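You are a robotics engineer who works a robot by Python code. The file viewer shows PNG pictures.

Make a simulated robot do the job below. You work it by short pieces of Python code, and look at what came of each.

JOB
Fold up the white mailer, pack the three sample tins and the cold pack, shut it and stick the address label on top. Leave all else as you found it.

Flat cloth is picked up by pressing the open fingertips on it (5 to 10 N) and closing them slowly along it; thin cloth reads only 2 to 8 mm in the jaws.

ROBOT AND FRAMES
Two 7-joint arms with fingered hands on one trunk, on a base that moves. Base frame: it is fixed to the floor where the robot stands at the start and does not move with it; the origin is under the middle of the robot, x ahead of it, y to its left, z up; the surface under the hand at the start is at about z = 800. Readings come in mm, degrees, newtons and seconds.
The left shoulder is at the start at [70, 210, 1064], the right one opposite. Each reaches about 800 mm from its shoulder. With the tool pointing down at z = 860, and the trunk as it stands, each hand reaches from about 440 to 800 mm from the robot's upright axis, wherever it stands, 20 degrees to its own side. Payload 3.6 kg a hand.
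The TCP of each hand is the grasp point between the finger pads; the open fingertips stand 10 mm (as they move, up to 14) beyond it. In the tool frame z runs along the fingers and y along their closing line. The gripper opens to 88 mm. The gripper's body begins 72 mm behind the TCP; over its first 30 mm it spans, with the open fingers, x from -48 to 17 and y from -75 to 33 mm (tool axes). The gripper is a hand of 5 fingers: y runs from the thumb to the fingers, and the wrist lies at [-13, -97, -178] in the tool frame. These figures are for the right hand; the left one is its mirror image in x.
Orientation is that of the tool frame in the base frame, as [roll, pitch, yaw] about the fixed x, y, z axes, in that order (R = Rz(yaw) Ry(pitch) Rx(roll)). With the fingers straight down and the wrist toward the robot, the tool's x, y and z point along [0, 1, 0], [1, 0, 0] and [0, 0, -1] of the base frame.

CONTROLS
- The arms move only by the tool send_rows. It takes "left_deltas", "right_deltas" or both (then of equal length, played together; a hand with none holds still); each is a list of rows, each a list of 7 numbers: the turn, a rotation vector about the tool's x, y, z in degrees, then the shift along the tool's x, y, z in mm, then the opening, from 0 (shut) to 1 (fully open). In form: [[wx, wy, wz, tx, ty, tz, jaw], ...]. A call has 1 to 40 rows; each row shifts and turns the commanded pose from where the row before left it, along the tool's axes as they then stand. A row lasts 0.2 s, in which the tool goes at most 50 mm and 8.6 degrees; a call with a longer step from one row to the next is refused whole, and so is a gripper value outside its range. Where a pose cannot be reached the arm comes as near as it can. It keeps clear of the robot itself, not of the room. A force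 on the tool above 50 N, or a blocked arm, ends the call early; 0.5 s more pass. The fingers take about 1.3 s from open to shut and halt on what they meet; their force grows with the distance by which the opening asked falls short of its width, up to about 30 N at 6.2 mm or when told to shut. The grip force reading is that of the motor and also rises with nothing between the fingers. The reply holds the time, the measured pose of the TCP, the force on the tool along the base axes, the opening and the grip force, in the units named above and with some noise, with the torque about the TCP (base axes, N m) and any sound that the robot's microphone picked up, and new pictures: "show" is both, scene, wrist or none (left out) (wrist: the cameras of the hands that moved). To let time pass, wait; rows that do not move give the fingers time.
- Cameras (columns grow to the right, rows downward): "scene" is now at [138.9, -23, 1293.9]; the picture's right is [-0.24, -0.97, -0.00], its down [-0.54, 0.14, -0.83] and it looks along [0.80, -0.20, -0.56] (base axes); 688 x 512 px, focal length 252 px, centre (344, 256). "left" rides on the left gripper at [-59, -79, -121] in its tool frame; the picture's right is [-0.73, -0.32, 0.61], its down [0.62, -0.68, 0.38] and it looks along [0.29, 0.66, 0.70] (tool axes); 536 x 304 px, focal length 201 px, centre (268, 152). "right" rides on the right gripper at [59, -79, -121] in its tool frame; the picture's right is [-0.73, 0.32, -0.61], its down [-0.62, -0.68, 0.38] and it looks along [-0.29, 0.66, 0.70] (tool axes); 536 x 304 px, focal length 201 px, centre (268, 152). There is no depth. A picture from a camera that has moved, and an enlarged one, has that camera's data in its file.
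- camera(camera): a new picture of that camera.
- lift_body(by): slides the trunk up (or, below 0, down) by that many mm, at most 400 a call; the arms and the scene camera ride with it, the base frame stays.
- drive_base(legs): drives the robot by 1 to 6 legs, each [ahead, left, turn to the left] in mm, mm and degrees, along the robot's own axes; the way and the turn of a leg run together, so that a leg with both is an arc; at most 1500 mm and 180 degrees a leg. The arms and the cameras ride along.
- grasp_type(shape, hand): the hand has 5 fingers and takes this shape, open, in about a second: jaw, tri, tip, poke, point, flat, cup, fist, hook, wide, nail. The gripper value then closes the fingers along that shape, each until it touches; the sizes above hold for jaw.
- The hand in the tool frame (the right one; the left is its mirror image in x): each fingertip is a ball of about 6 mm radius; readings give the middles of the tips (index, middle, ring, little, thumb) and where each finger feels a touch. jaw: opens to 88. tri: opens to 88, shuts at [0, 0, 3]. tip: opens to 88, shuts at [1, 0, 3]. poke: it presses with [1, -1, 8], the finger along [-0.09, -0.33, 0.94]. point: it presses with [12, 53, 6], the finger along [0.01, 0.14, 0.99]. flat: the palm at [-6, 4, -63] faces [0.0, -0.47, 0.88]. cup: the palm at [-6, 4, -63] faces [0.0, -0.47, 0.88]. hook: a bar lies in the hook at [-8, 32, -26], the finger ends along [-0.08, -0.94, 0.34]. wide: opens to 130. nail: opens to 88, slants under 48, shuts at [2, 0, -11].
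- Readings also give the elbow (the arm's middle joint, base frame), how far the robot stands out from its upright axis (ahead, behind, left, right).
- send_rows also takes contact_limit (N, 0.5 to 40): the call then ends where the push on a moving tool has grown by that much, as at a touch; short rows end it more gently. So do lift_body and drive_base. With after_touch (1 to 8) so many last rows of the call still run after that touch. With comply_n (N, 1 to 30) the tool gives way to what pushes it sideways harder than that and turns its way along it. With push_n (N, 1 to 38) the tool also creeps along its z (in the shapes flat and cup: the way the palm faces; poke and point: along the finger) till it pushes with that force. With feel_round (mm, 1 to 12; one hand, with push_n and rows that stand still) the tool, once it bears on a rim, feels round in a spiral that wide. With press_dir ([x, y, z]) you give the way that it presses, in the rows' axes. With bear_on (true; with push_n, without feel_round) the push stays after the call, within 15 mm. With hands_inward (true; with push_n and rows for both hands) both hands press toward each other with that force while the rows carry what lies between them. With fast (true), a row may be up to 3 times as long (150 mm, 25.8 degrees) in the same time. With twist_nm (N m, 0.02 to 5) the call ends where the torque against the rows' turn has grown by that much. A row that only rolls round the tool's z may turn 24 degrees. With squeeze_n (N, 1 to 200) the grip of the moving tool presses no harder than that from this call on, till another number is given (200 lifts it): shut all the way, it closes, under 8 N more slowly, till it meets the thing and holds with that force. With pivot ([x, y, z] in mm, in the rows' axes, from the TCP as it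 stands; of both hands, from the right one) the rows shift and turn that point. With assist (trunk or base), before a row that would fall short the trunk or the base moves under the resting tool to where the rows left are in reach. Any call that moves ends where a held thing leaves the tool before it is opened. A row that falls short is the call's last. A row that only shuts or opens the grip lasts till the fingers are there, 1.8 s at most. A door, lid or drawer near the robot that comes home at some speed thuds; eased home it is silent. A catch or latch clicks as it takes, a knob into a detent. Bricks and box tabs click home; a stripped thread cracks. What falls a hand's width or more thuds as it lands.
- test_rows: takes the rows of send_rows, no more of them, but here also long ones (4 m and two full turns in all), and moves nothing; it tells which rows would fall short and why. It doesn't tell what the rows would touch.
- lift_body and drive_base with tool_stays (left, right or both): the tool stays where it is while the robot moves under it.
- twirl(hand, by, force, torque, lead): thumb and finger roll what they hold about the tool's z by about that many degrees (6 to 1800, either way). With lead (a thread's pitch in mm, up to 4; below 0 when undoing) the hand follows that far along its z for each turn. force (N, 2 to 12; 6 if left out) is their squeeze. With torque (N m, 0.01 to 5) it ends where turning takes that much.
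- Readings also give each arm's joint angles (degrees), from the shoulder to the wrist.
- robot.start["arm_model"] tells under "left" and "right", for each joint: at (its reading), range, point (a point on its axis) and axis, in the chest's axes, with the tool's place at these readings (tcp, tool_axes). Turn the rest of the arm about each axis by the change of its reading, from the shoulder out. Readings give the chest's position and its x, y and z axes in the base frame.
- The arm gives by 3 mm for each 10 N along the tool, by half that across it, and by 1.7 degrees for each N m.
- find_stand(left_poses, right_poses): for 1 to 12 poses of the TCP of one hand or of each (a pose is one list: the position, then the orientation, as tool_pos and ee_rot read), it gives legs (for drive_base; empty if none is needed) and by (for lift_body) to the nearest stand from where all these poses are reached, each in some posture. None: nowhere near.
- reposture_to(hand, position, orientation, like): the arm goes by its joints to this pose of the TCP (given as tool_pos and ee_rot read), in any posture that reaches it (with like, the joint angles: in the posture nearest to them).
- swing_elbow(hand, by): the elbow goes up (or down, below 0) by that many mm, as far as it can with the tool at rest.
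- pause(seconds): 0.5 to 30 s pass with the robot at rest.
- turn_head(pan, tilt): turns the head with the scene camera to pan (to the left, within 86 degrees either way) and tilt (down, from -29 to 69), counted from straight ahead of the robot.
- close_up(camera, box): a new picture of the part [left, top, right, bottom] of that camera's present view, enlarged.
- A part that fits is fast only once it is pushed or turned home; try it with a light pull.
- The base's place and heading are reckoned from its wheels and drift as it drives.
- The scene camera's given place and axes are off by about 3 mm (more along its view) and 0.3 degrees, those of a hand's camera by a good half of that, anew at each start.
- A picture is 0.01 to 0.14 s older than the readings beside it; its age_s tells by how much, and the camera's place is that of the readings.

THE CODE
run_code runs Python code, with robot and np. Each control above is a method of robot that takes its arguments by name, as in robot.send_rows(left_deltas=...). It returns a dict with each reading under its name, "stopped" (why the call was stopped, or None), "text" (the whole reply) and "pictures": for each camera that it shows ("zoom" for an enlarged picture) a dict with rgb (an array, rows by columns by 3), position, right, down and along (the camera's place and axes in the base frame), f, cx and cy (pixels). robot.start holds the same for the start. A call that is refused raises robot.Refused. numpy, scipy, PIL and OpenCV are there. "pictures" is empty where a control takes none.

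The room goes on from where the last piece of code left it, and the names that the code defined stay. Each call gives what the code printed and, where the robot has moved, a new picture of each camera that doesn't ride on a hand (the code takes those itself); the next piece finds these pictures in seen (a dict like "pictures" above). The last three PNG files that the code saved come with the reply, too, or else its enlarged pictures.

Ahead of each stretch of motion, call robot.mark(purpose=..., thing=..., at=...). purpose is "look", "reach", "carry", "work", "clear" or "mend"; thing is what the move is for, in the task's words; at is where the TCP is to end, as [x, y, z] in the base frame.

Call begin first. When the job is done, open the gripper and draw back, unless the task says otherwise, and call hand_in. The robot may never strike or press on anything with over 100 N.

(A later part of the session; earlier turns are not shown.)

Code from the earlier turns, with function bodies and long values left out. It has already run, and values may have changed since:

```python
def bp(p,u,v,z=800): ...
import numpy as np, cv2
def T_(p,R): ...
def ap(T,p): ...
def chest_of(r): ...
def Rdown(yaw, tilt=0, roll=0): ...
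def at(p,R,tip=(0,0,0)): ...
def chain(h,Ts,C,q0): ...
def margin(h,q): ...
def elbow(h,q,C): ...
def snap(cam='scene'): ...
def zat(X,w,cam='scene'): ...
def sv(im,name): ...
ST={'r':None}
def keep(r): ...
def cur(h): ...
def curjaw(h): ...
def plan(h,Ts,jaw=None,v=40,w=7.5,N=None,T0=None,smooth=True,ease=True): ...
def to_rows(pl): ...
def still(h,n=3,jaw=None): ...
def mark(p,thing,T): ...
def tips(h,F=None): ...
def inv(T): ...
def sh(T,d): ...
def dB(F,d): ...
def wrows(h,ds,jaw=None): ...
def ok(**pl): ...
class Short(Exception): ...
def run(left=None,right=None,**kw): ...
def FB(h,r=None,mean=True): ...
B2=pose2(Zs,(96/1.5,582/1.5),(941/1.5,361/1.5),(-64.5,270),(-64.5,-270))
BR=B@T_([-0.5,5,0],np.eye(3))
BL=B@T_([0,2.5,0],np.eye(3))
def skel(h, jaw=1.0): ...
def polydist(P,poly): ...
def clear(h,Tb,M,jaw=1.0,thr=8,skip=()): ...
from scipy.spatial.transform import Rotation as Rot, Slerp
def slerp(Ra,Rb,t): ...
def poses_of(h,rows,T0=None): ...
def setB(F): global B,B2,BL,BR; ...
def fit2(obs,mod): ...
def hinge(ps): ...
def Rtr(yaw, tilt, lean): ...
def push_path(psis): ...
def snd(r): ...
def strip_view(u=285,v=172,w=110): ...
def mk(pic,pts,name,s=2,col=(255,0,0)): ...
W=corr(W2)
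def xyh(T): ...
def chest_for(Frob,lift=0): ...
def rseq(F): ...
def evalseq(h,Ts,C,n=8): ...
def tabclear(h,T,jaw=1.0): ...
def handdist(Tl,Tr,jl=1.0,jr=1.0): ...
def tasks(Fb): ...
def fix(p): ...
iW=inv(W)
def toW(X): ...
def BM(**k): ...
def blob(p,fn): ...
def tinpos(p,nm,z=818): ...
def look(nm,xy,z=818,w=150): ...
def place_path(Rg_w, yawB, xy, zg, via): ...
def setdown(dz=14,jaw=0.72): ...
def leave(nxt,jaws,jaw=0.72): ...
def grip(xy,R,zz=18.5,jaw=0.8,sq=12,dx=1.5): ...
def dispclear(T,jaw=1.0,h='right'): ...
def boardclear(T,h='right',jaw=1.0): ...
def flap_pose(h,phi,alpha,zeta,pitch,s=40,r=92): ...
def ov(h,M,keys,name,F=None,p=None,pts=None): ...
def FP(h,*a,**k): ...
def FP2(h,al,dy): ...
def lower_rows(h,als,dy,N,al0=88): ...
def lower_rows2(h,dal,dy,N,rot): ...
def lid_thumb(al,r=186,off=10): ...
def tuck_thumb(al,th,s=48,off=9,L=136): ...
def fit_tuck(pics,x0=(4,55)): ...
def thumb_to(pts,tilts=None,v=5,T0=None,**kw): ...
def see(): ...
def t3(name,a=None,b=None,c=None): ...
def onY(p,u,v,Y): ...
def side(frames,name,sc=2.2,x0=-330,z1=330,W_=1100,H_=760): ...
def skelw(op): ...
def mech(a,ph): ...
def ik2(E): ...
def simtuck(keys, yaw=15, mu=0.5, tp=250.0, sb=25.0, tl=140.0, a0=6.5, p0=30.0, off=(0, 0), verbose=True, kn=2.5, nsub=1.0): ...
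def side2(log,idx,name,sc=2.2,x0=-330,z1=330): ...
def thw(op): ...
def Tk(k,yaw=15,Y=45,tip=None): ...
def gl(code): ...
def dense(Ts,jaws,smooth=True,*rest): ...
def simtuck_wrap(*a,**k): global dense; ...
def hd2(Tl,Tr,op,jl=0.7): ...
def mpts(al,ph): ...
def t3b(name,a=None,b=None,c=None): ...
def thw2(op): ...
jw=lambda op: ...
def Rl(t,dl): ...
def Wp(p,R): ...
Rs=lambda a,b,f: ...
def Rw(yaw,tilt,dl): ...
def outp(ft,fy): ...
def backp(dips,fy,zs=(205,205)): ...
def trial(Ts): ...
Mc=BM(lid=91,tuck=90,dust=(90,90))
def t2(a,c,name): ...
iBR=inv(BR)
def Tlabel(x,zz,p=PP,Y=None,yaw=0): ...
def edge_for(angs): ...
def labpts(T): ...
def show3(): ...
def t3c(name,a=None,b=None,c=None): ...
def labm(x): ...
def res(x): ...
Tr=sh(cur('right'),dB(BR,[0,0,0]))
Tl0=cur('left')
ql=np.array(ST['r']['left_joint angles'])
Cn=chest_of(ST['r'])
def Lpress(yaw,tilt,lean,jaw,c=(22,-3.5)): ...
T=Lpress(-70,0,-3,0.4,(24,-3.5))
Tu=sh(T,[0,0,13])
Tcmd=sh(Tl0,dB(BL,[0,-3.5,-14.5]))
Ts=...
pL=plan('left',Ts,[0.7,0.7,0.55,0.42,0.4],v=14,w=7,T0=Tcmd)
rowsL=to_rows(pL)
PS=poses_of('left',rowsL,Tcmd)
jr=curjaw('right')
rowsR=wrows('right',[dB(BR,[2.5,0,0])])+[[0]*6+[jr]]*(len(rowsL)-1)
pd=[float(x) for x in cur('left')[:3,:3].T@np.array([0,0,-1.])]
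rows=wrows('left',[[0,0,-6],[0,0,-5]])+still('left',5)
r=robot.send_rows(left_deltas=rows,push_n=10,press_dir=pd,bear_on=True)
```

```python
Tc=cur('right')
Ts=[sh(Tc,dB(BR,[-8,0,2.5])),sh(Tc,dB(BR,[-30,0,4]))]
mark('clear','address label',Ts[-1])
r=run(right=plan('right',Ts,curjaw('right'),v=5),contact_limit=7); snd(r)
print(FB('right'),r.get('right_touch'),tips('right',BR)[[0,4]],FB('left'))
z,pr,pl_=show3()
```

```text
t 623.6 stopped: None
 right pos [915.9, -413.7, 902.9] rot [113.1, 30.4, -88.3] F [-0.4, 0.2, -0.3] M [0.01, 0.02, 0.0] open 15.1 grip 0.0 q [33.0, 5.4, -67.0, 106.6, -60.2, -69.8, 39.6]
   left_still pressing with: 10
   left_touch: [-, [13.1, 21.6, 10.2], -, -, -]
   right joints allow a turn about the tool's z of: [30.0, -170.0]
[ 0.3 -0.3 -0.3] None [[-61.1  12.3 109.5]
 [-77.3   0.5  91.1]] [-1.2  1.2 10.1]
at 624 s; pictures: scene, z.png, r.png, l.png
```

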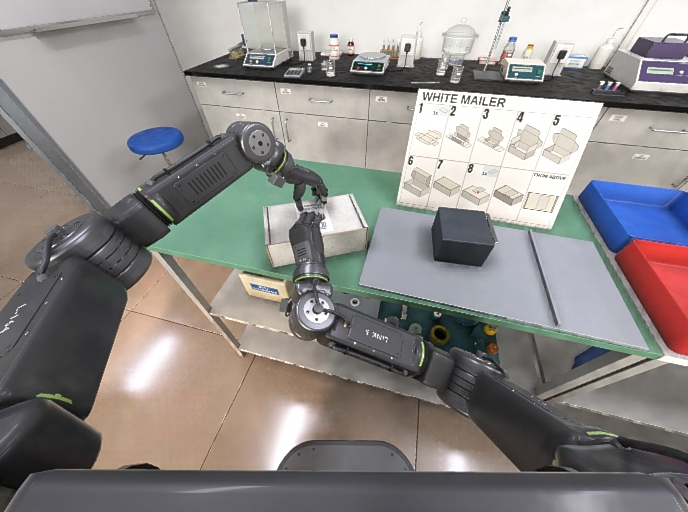

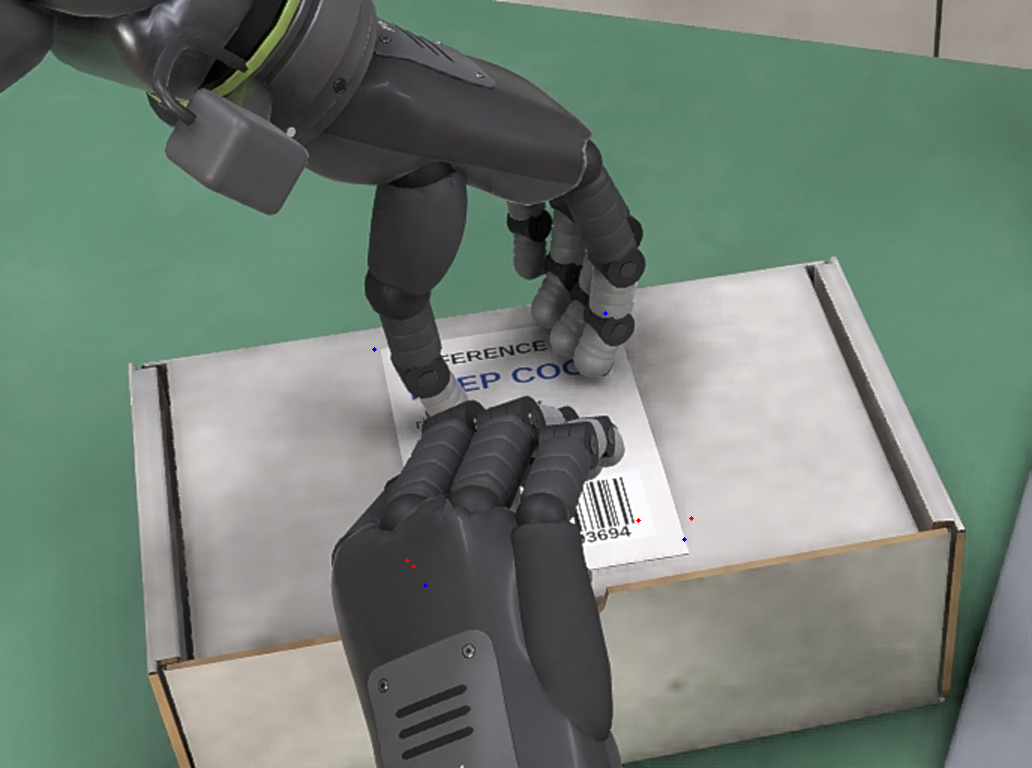

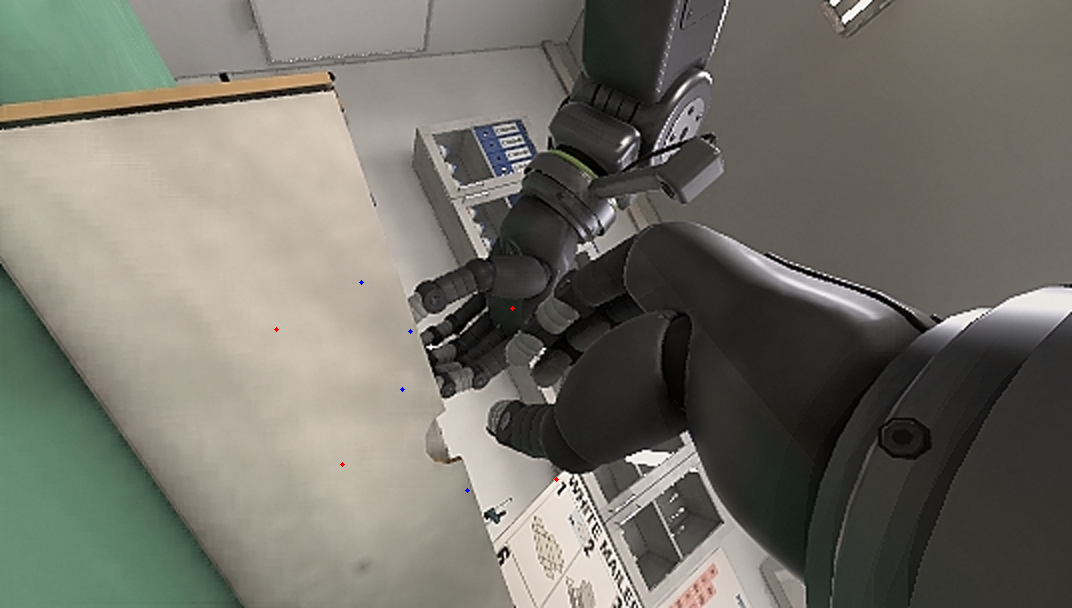

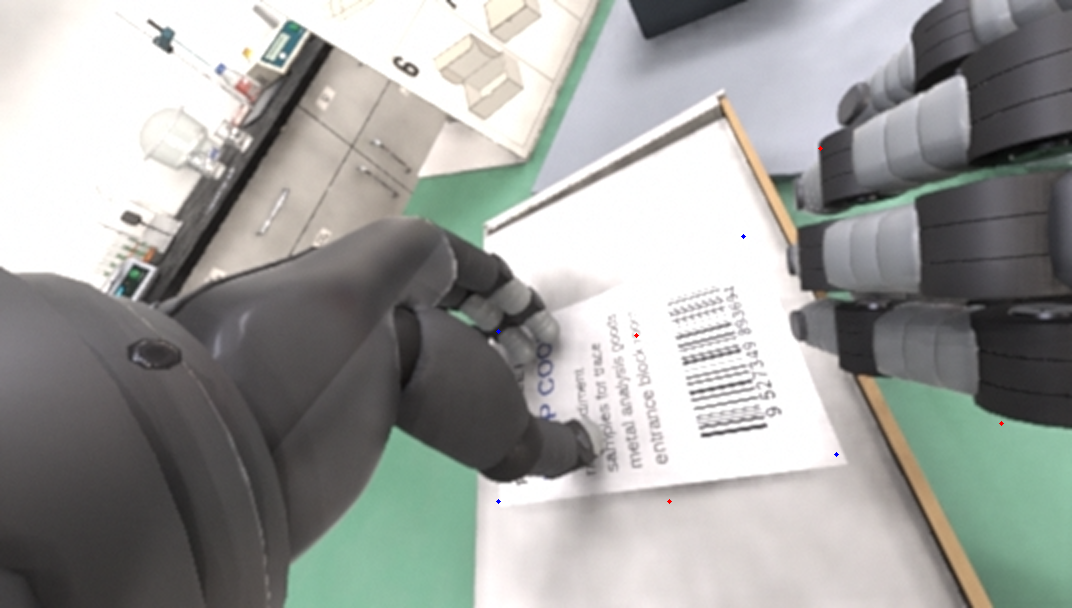

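```python
Tc=cur('right'); Tl0=cur('left')
Rend=Wp([95,-690,215],Rs(Tc[:3,:3],Rw(30,48,0),0.55))
TsR=[sh(Tc,dB(BR,[-28,-35,22])),T_(ap(W,[60,-590,175]),Rs(Tc[:3,:3],Rend[:3,:3],0.6)),Rend]
pR=plan('right',TsR,[0.2,0.6,1.0],v=28,w=5); rowsR=to_rows(pR); n=len(rowsR)
Tcmd=sh(Tl0,[0,0,-5.5]); D2=sh(Tl0,dB(BR,[-31.7,5.8,0]))
pL=plan('left',[sh(Tl0,[0,0,4]),sh(Tl0,[0,0,9]+dB(BR,[-6,1,0])),sh(D2,[0,0,9]+dB(BR,[6,-1,0])),sh(D2,[0,0,4])],[0.4,0.36,0.14,0.1],v=8,N=n,T0=Tcmd); rowsL=to_rows(pL)
rowsR+= [[0]*6+[1.0]]*(len(rowsL)-n)
PR=poses_of('right',rowsR); PL=poses_of('left',rowsL,Tcmd)
print(n,len(rowsL),[hd2(a,b,6+65*jr_[6],jl_[6])[0] for a,b,jl_,jr_ in zip(PL,PR,rowsL,rowsR)],[clear('right',iBR@b,Mc,min(1,1.4*j[6]),8) for b,j in zip(PR,rowsR)],min(dispclear(b,1.0)[1] for b in PR))
ch=chain('right',PR,chest_of(ST['r']),np.array(ST['r']['right_joint angles'])); print([np.round(ap(iW,elbow('right',c[0],chest_of(ST['r'])))).tolist() for c in ch[::3]],ok(left=rowsL,right=rowsR))
```

```text
11 11 [54, 64, 75, 89, 106, 127, 147, 166, 188, 213, 226] [[], [], [], [], [], [], [], [], [], [], []] 98
NOT RUN: right hand would fall short: row 8, 9, 10 (row 8: joint 4 at its end (1 is at the shoulder); short by 7.0 mm and 1.0 degrees; the last pose is in reach with the trunk moved by 50.0 mm; with assist the robot looks for a place from which the rows are in reach)
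left 
[[-193.0, -787.0, -20.0], [-216.0, -821.0, -32.0], [-217.0, -839.0, -33.0], [-176.0, -886.0, -11.0]] False
at 624 s; pictures: scene
```

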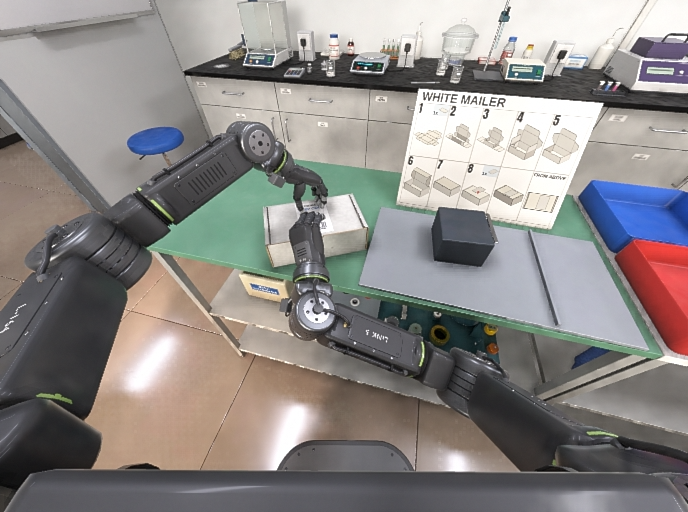

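```python
Rend=Wp([135,-680,225],Rs(Tc[:3,:3],Rw(30,48,0),0.55))
TsR=[sh(Tc,dB(BR,[-22,-35,25])),T_(ap(W,[88,-590,185]),Rs(Tc[:3,:3],Rend[:3,:3],0.6)),Rend]
rowsR=to_rows(plan('right',TsR,[0.2,0.6,1.0],v=28,w=5,N=len(rowsL))); 
if len(rowsR)>len(rowsL): rowsL=rowsL+[[0]*6+[0.1]]*(len(rowsR)-len(rowsL))
PR=poses_of('right',rowsR); PL=poses_of('left',rowsL,Tcmd)
dd=[hd2(a,b,6+65*jr_[6],jl_[6])[0] for a,b,jl_,jr_ in zip(PL,PR,rowsL,rowsR)]; cc=[clear('right',iBR@b,Mc,min(1,1.4*j[6]),8) for b,j in zip(PR,rowsR)]
print(dd,cc,min(dispclear(b,1.0)[1] for b in PR),min(boardclear(b)[1] for b in PR))
assert min(dd)>35 and not any(cc)
mark('work','press the address label on the lid',D2)
r=run(left=rowsL,right=rowsR); snd(r); print(tips('left',BR),FB('left'))
pd=[float(x) for x in cur('left')[:3,:3].T@np.array([0,0,-1.])]
r=robot.send_rows(left_deltas=wrows('left',[[0,0,-4],[0,0,-3]])+still('left',7),push_n=12,press_dir=pd); keep(r); snd(r)
print(r['stopped'],tips('left',BR),FB('left'),r.get('left_touch'))
z=zat(ap(B2,[0,0,85]),130); sv(cv2.resize(z['rgb'],None,fx=1.5,fy=1.5,interpolation=cv2.INTER_CUBIC),'z.png')
pl_=snap('left'); sv(cv2.resize(pl_['rgb'],None,fx=2,fy=2,interpolation=cv2.INTER_CUBIC),'l.png')
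```

```text
[53, 59, 69, 83, 101, 118, 136, 157, 180, 207, 222] [[], [], [], [], [], [], [], [], [], [], []] 98 270
t 627.1 stopped: None
 left pos [854.2, -431.2, 891.7] rot [-179.3, 3.3, -140.9] F [0.2, -0.3, 0.9] M [0.02, 0.01, 0.0] open 8.4 grip 0.0 q [78.0, 34.0, -69.3, 83.4, 87.0, -66.9, -8.9]
 right pos [883.7, -178.5, 1024.9] rot [125.0, 14.3, -76.6] F [0.4, 1.0, 0.1] M [0.03, 0.02, -0.01] open 128.9 grip 0.1 q [31.5, 39.9, -23.2, 137.4, 4.0, -63.0, 29.2]
   left joints allow a turn about the tool's z of: [40.0, -130.0]
   right joints allow a turn about the tool's z of: [60.0, -270.0]
[[ -9.5 -10.9  89. ]
 [  4.4  -4.6  87.6]
 [ 17.9  -1.3  89.1]
 [ 30.3   2.9  99.7]
 [-11.5  11.8  89.1]] [-0.1  0.3  0.9]
None [[-10.   -7.9  80.7]
 [  2.8  -3.3  81.1]
 [ 17.3  -1.4  82.2]
 [ 29.6   2.9  92.8]
 [-11.5  12.2  83.1]] [ 0.1 -0.5 13.6] [[-2.3, 10.7, 10.4], [12.8, 6.6, 9.3], None, None, None]
at 630 s; pictures: scene, z.png, l.png
```

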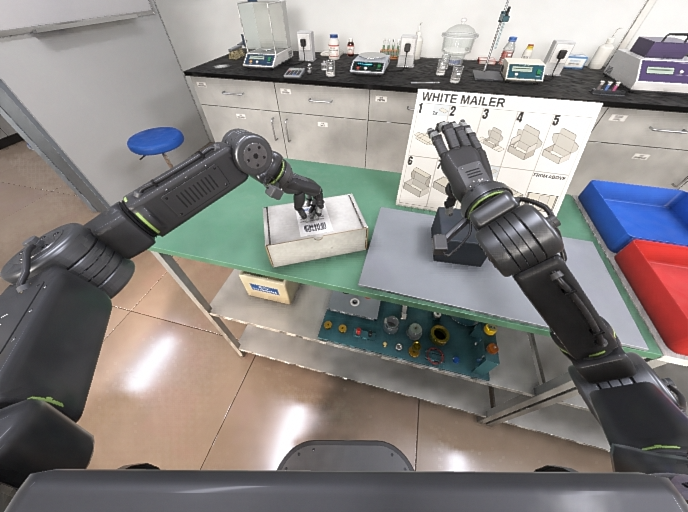

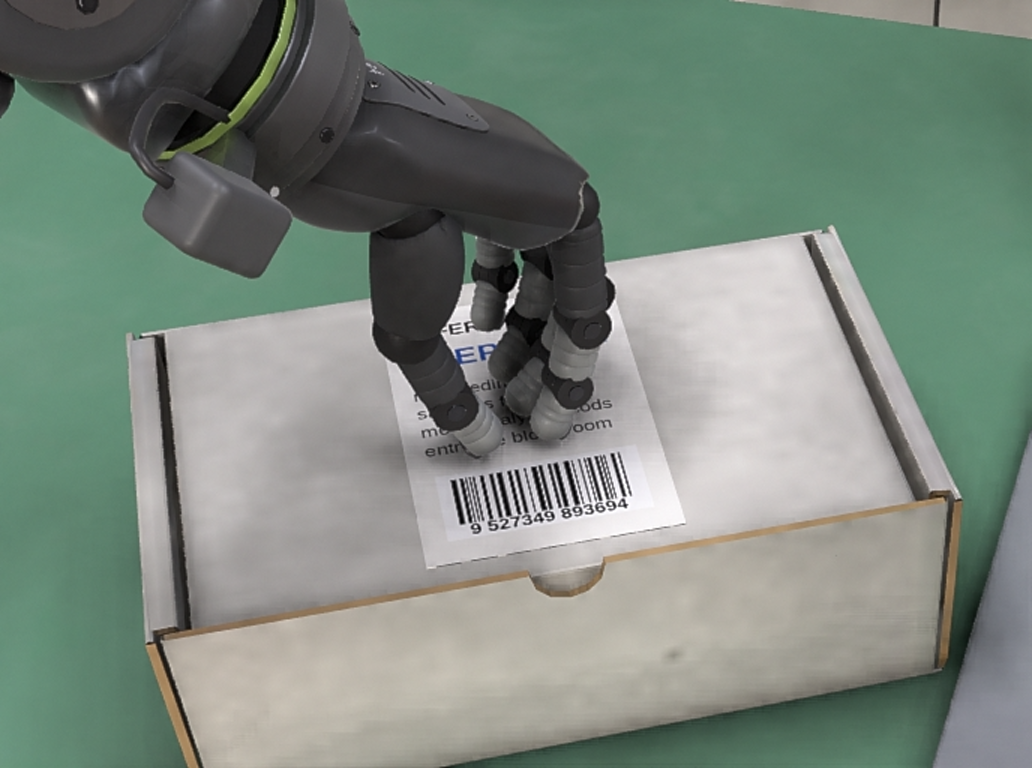

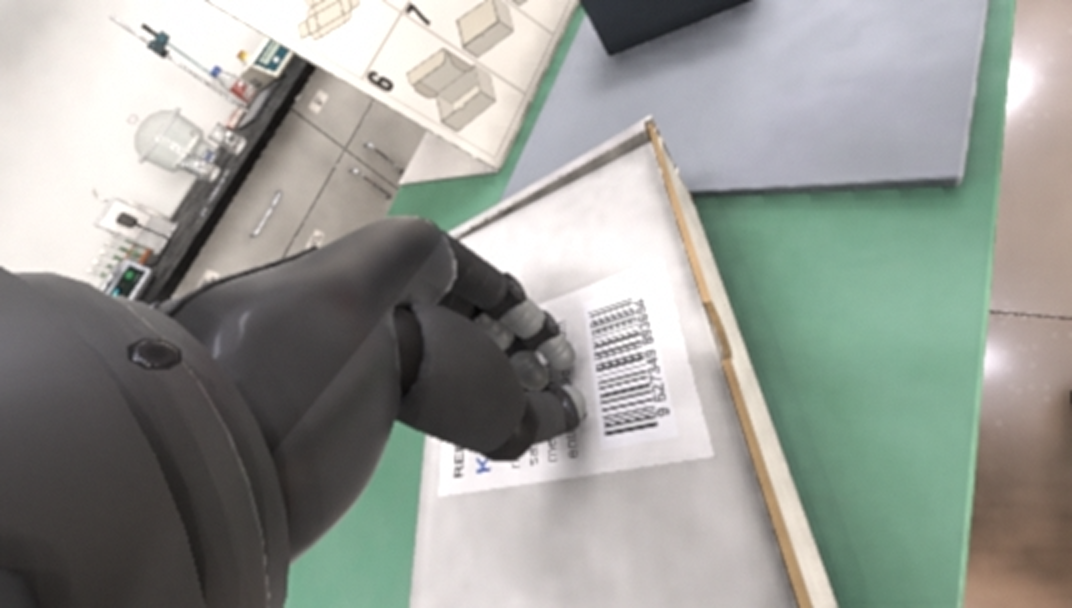

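```python
Tl0=cur('left'); Tcmd=sh(Tl0,[0,0,-6.5]); D3=sh(Tl0,dB(BR,[-33,2,-1]))
pL=plan('left',[sh(Tl0,[0,0,4]),sh(Tl0,[0,0,10]+dB(BR,[-6,0,0])),sh(D3,[0,0,10]+dB(BR,[6,0,0])),sh(D3,[0,0,5])],0.1,v=9,T0=Tcmd)
mark('work','press the address label on the lid',D3)
r=run(left=pL); snd(r); print(tips('left',BR),FB('left'))
pd=[float(x) for x in cur('left')[:3,:3].T@np.array([0,0,-1.])]
r=robot.send_rows(left_deltas=wrows('left',[[0,0,-4],[0,0,-3]])+still('left',7),push_n=11,press_dir=pd); keep(r); snd(r)
print(r['stopped'],tips('left',BR),FB('left'),r.get('left_touch'))
z=zat(ap(B2,[0,0,85]),130); sv(cv2.resize(z['rgb'],None,fx=1.5,fy=1.5,interpolation=cv2.INTER_CUBIC),'z.png')
pl_=snap('left'); sv(cv2.resize(pl_['rgb'],None,fx=2,fy=2,interpolation=cv2.INTER_CUBIC),'l.png')
```

```text
t 631.4 stopped: None
 left pos [884.6, -423.0, 888.7] rot [-179.0, 3.4, -141.1] F [-0.4, -0.4, 0.2] M [-0.02, -0.02, -0.01] open 6.7 grip 0.1 q [76.4, 37.3, -69.1, 93.0, 84.4, -67.0, -2.4]
   left joints allow a turn about the tool's z of: [50.0, -130.0]
[[-40.5  -6.6  84.2]
 [-27.4  -2.6  84.1]
 [-13.5   0.8  86. ]
 [ -1.1   5.   96.6]
 [-42.8  14.2  86.5]] [0.5 0.2 0.2]
None [[-40.5  -7.5  80.1]
 [-27.5  -2.1  80.7]
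 [-13.2   0.1  81. ]
 [ -0.9   4.3  91.6]
 [-42.5  13.4  81.1]] [ 1.2 -1.6 12.6] [None, [12.4, 7.2, 9.0], None, None, None]
at 634 s; pictures: scene, z.png, l.png
```

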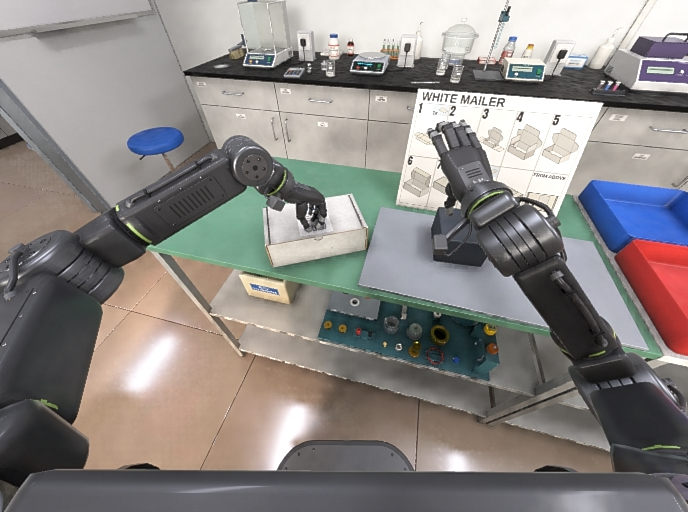

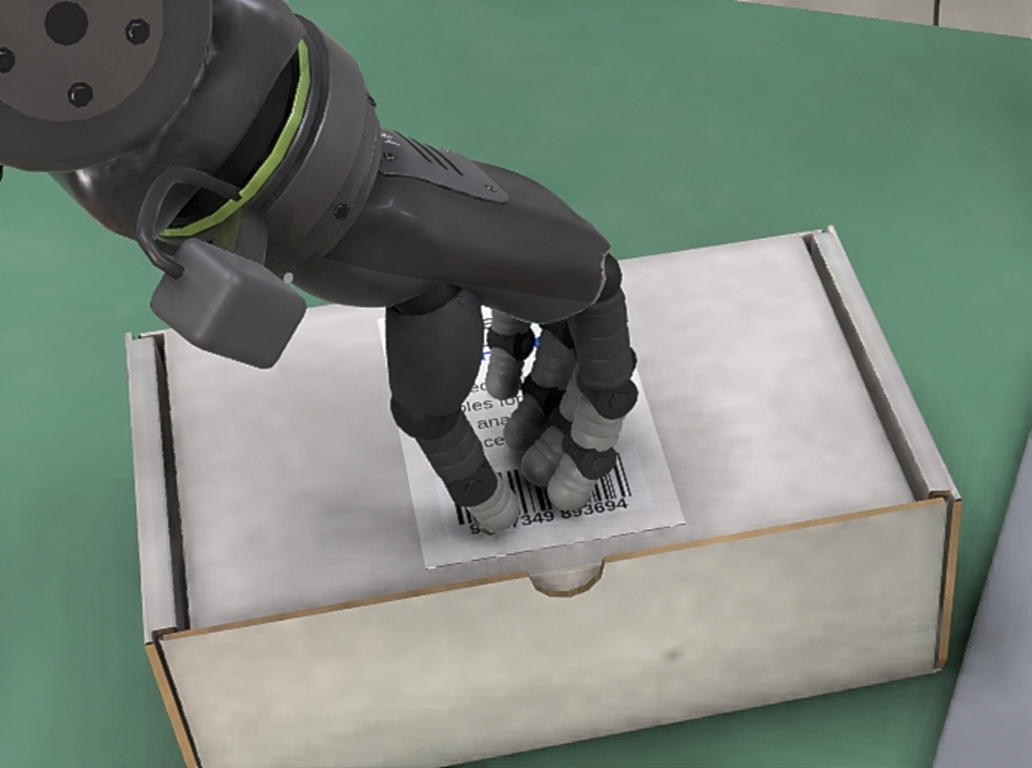

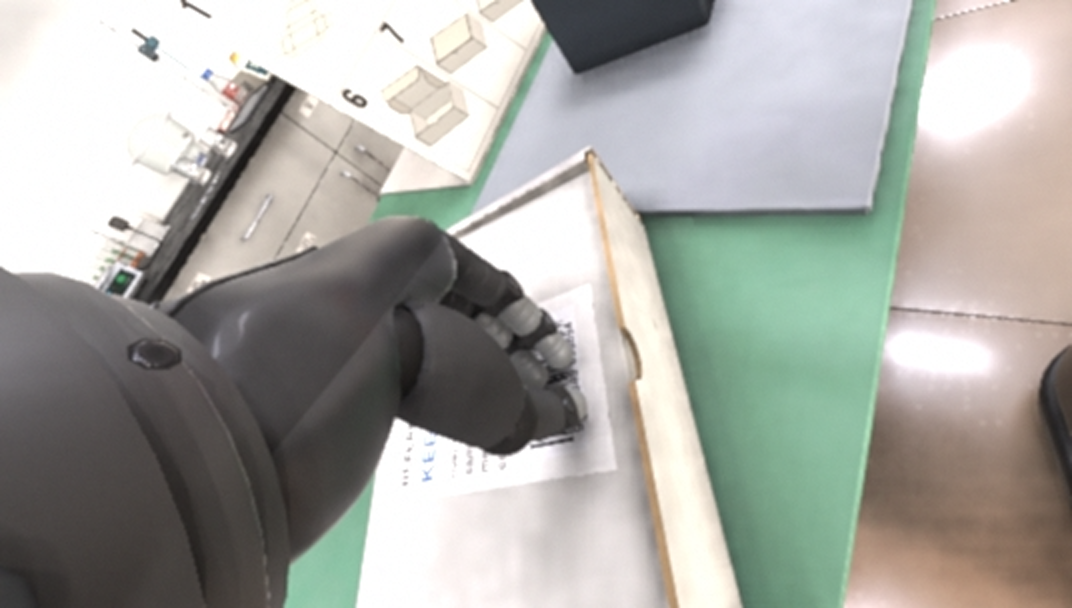

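```python
Tl0=cur('left'); Tcmd=sh(Tl0,[0,0,-6]); Re=BR[:3,:3]@Rdown(-40,15)
Ts=[sh(Tl0,[0,0,14]),T_(ap(BR,[-15,55,155]),Rs(Tl0[:3,:3],Re,0.3)),T_(ap(BR,[15,215,215]),Re)]
pL=plan('left',Ts,[0.12,0.5,1.0],v=28,w=5,T0=Tcmd)
mark('clear','white mailer',Ts[-1])
r=run(left=pL); snd(r)
r=robot.pause(seconds=2); keep(r); snd(r)
z=zat(ap(B2,[0,0,50]),160); sv(cv2.resize(z['rgb'],None,fx=2,fy=2,interpolation=cv2.INTER_CUBIC),'z.png')
pl_=snap('left'); sv(cv2.resize(pl_['rgb'],None,fx=2,fy=2,interpolation=cv2.INTER_CUBIC),'l.png')
pr=snap('right'); sv(cv2.resize(pr['rgb'],None,fx=2,fy=2,interpolation=cv2.INTER_CUBIC),'r.png')
```

```text
t 637.2 stopped: None
 left pos [904.9, -641.8, 1015.8] rot [165.5, 0.2, -110.5] F [0.0, -0.6, -0.6] M [-0.03, -0.01, -0.01] open 84.8 grip 0.0 q [78.9, 70.1, -56.4, 105.0, 84.4, -62.3, 9.7]
   left joints allow a turn about the tool's z of: [60.0, -40.0]
at 639 s; pictures: scene, z.png, l.png, r.png
```

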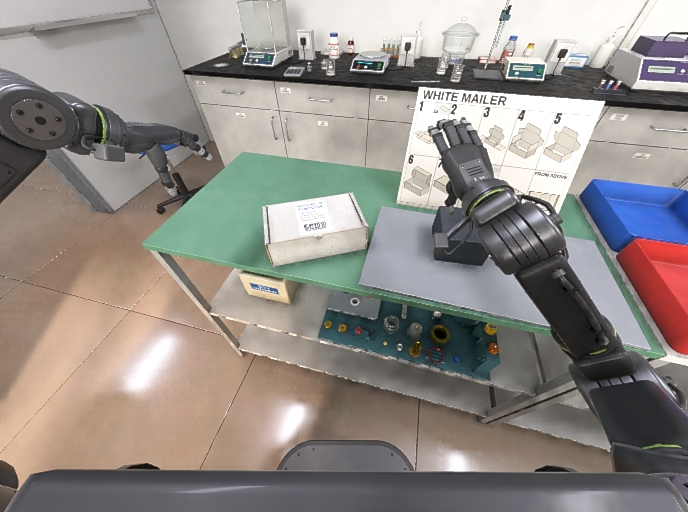

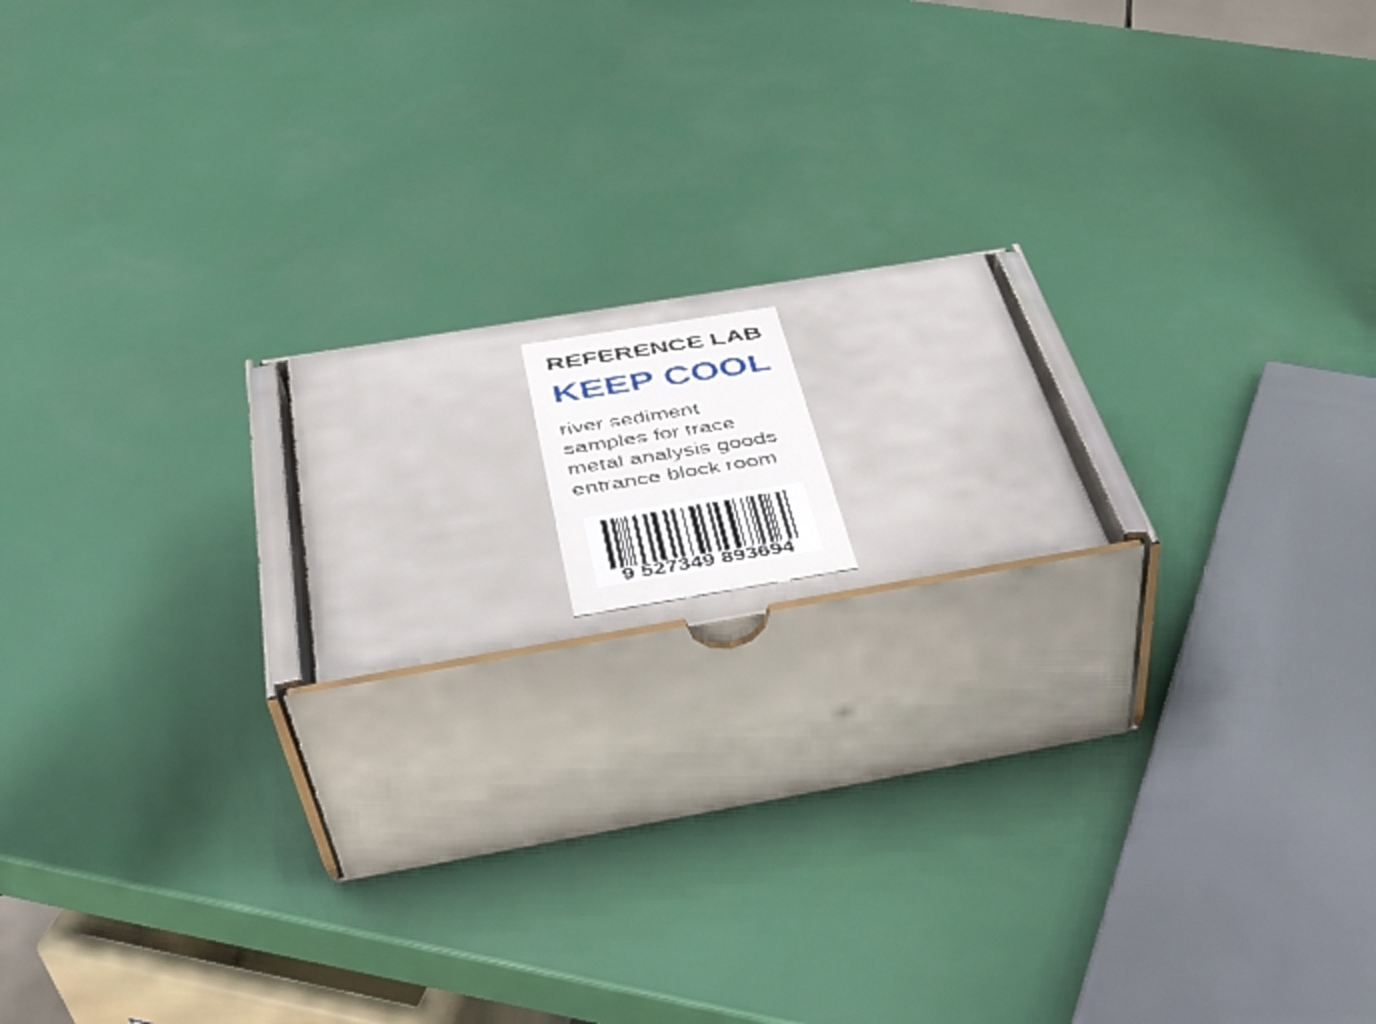

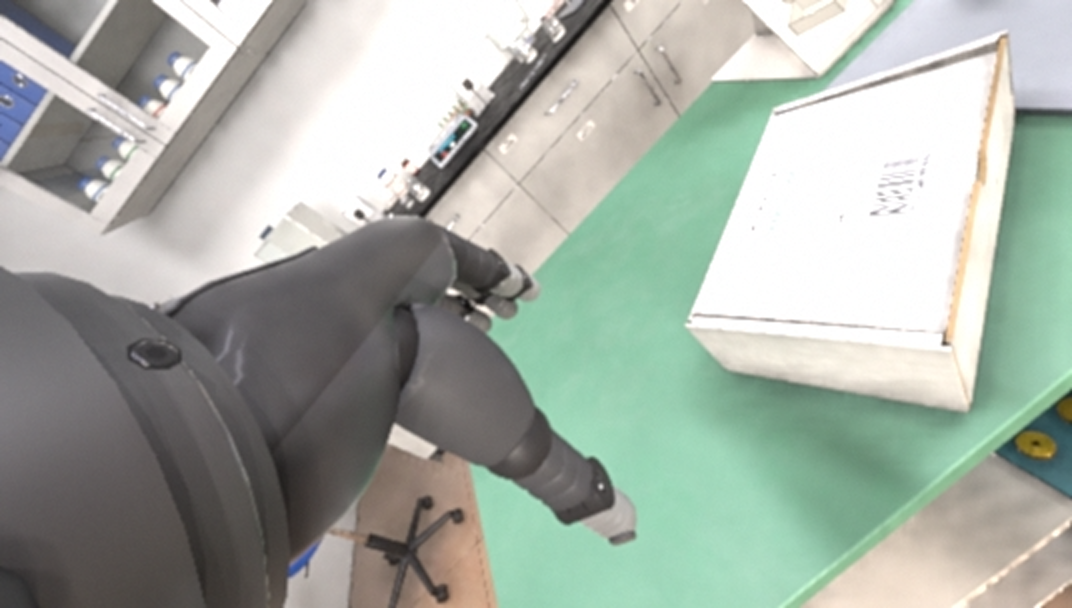

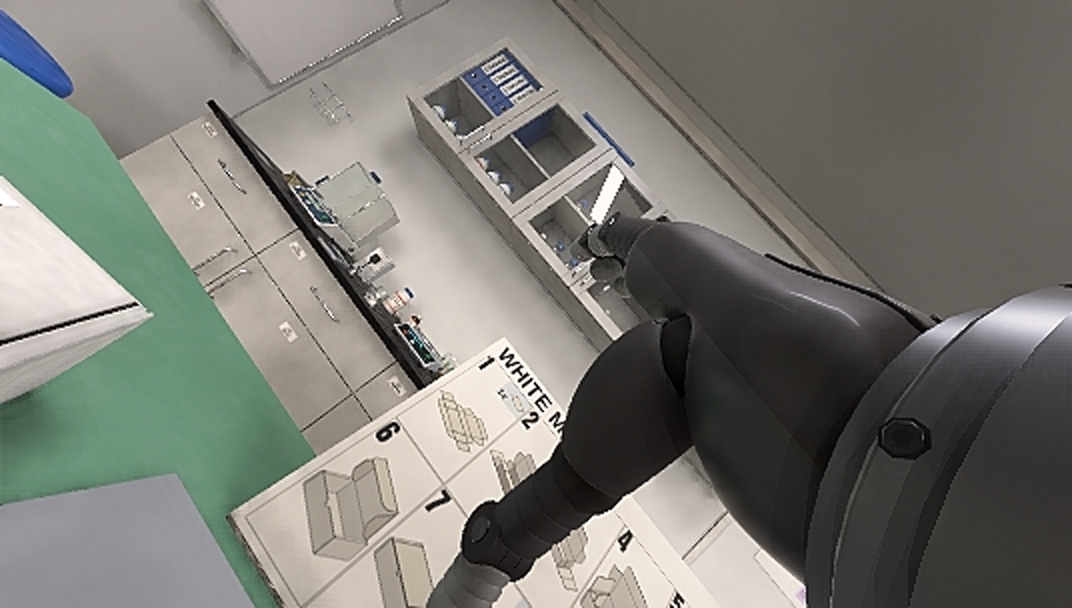

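```python
za=zat(ap(B2,[-55,0,72]),60); sv(cv2.resize(za['rgb'],None,fx=1.5,fy=1.5,interpolation=cv2.INTER_CUBIC),'a.png')
zb=robot.close_up(camera='left',box=[320,5,536,215])['pictures']['zoom']; sv(cv2.resize(zb['rgb'],None,fx=2,fy=2,interpolation=cv2.INTER_CUBIC),'b.png')
iB2=inv(B2)
for n_,(u,v),zz in (('TL',(522,346),874),('TR',(775,307),874),('BR',(857,568),871),('BL',(574,617),871),('lidRL',(287,362),874.5),('lidRR',(985,256),874.5)):
    print(n_,np.round(ap(iB2,bp(z,u/2,v/2,zz)),1))
print(ST['r']['left_opening'],ST['r']['right_opening'],ST['r']['left_force'],ST['r']['right_force'])
```

```text
TL [59.1 37.4 74. ]
TR [ 59.1 -39.1  74. ]
BR [-57.6 -37.1  71. ]
BL [-57.2  39.2  71. ]
lidRL [ 68.3 105.2  74.5]
lidRR [  67.8 -107.4   74.5]
85.1 128.9 [0.2, -0.5, -0.9] [1.1, 1.0, -0.5]
at 639 s; pictures: a.png, b.png
```

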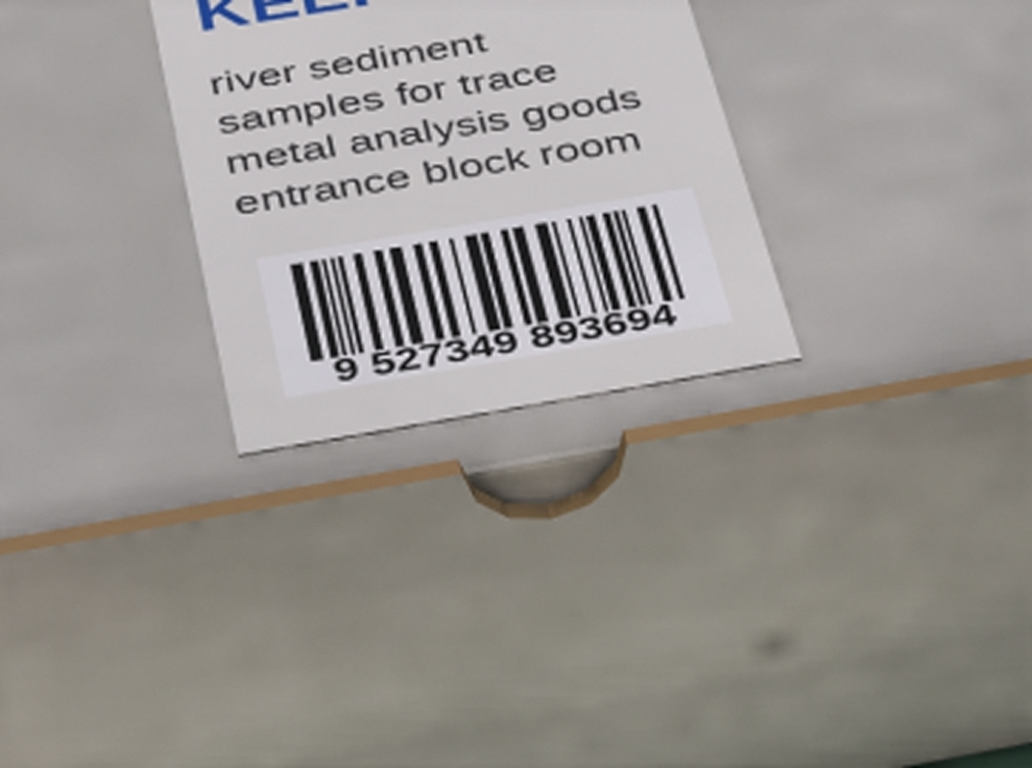

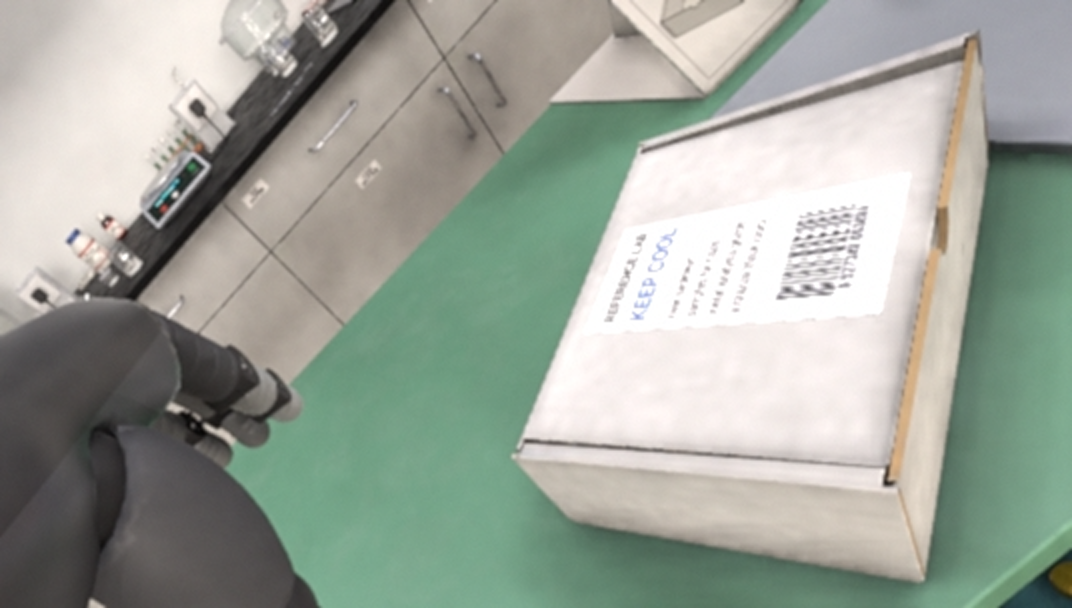

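Request:
hand_in()

```text
Handed in.
```

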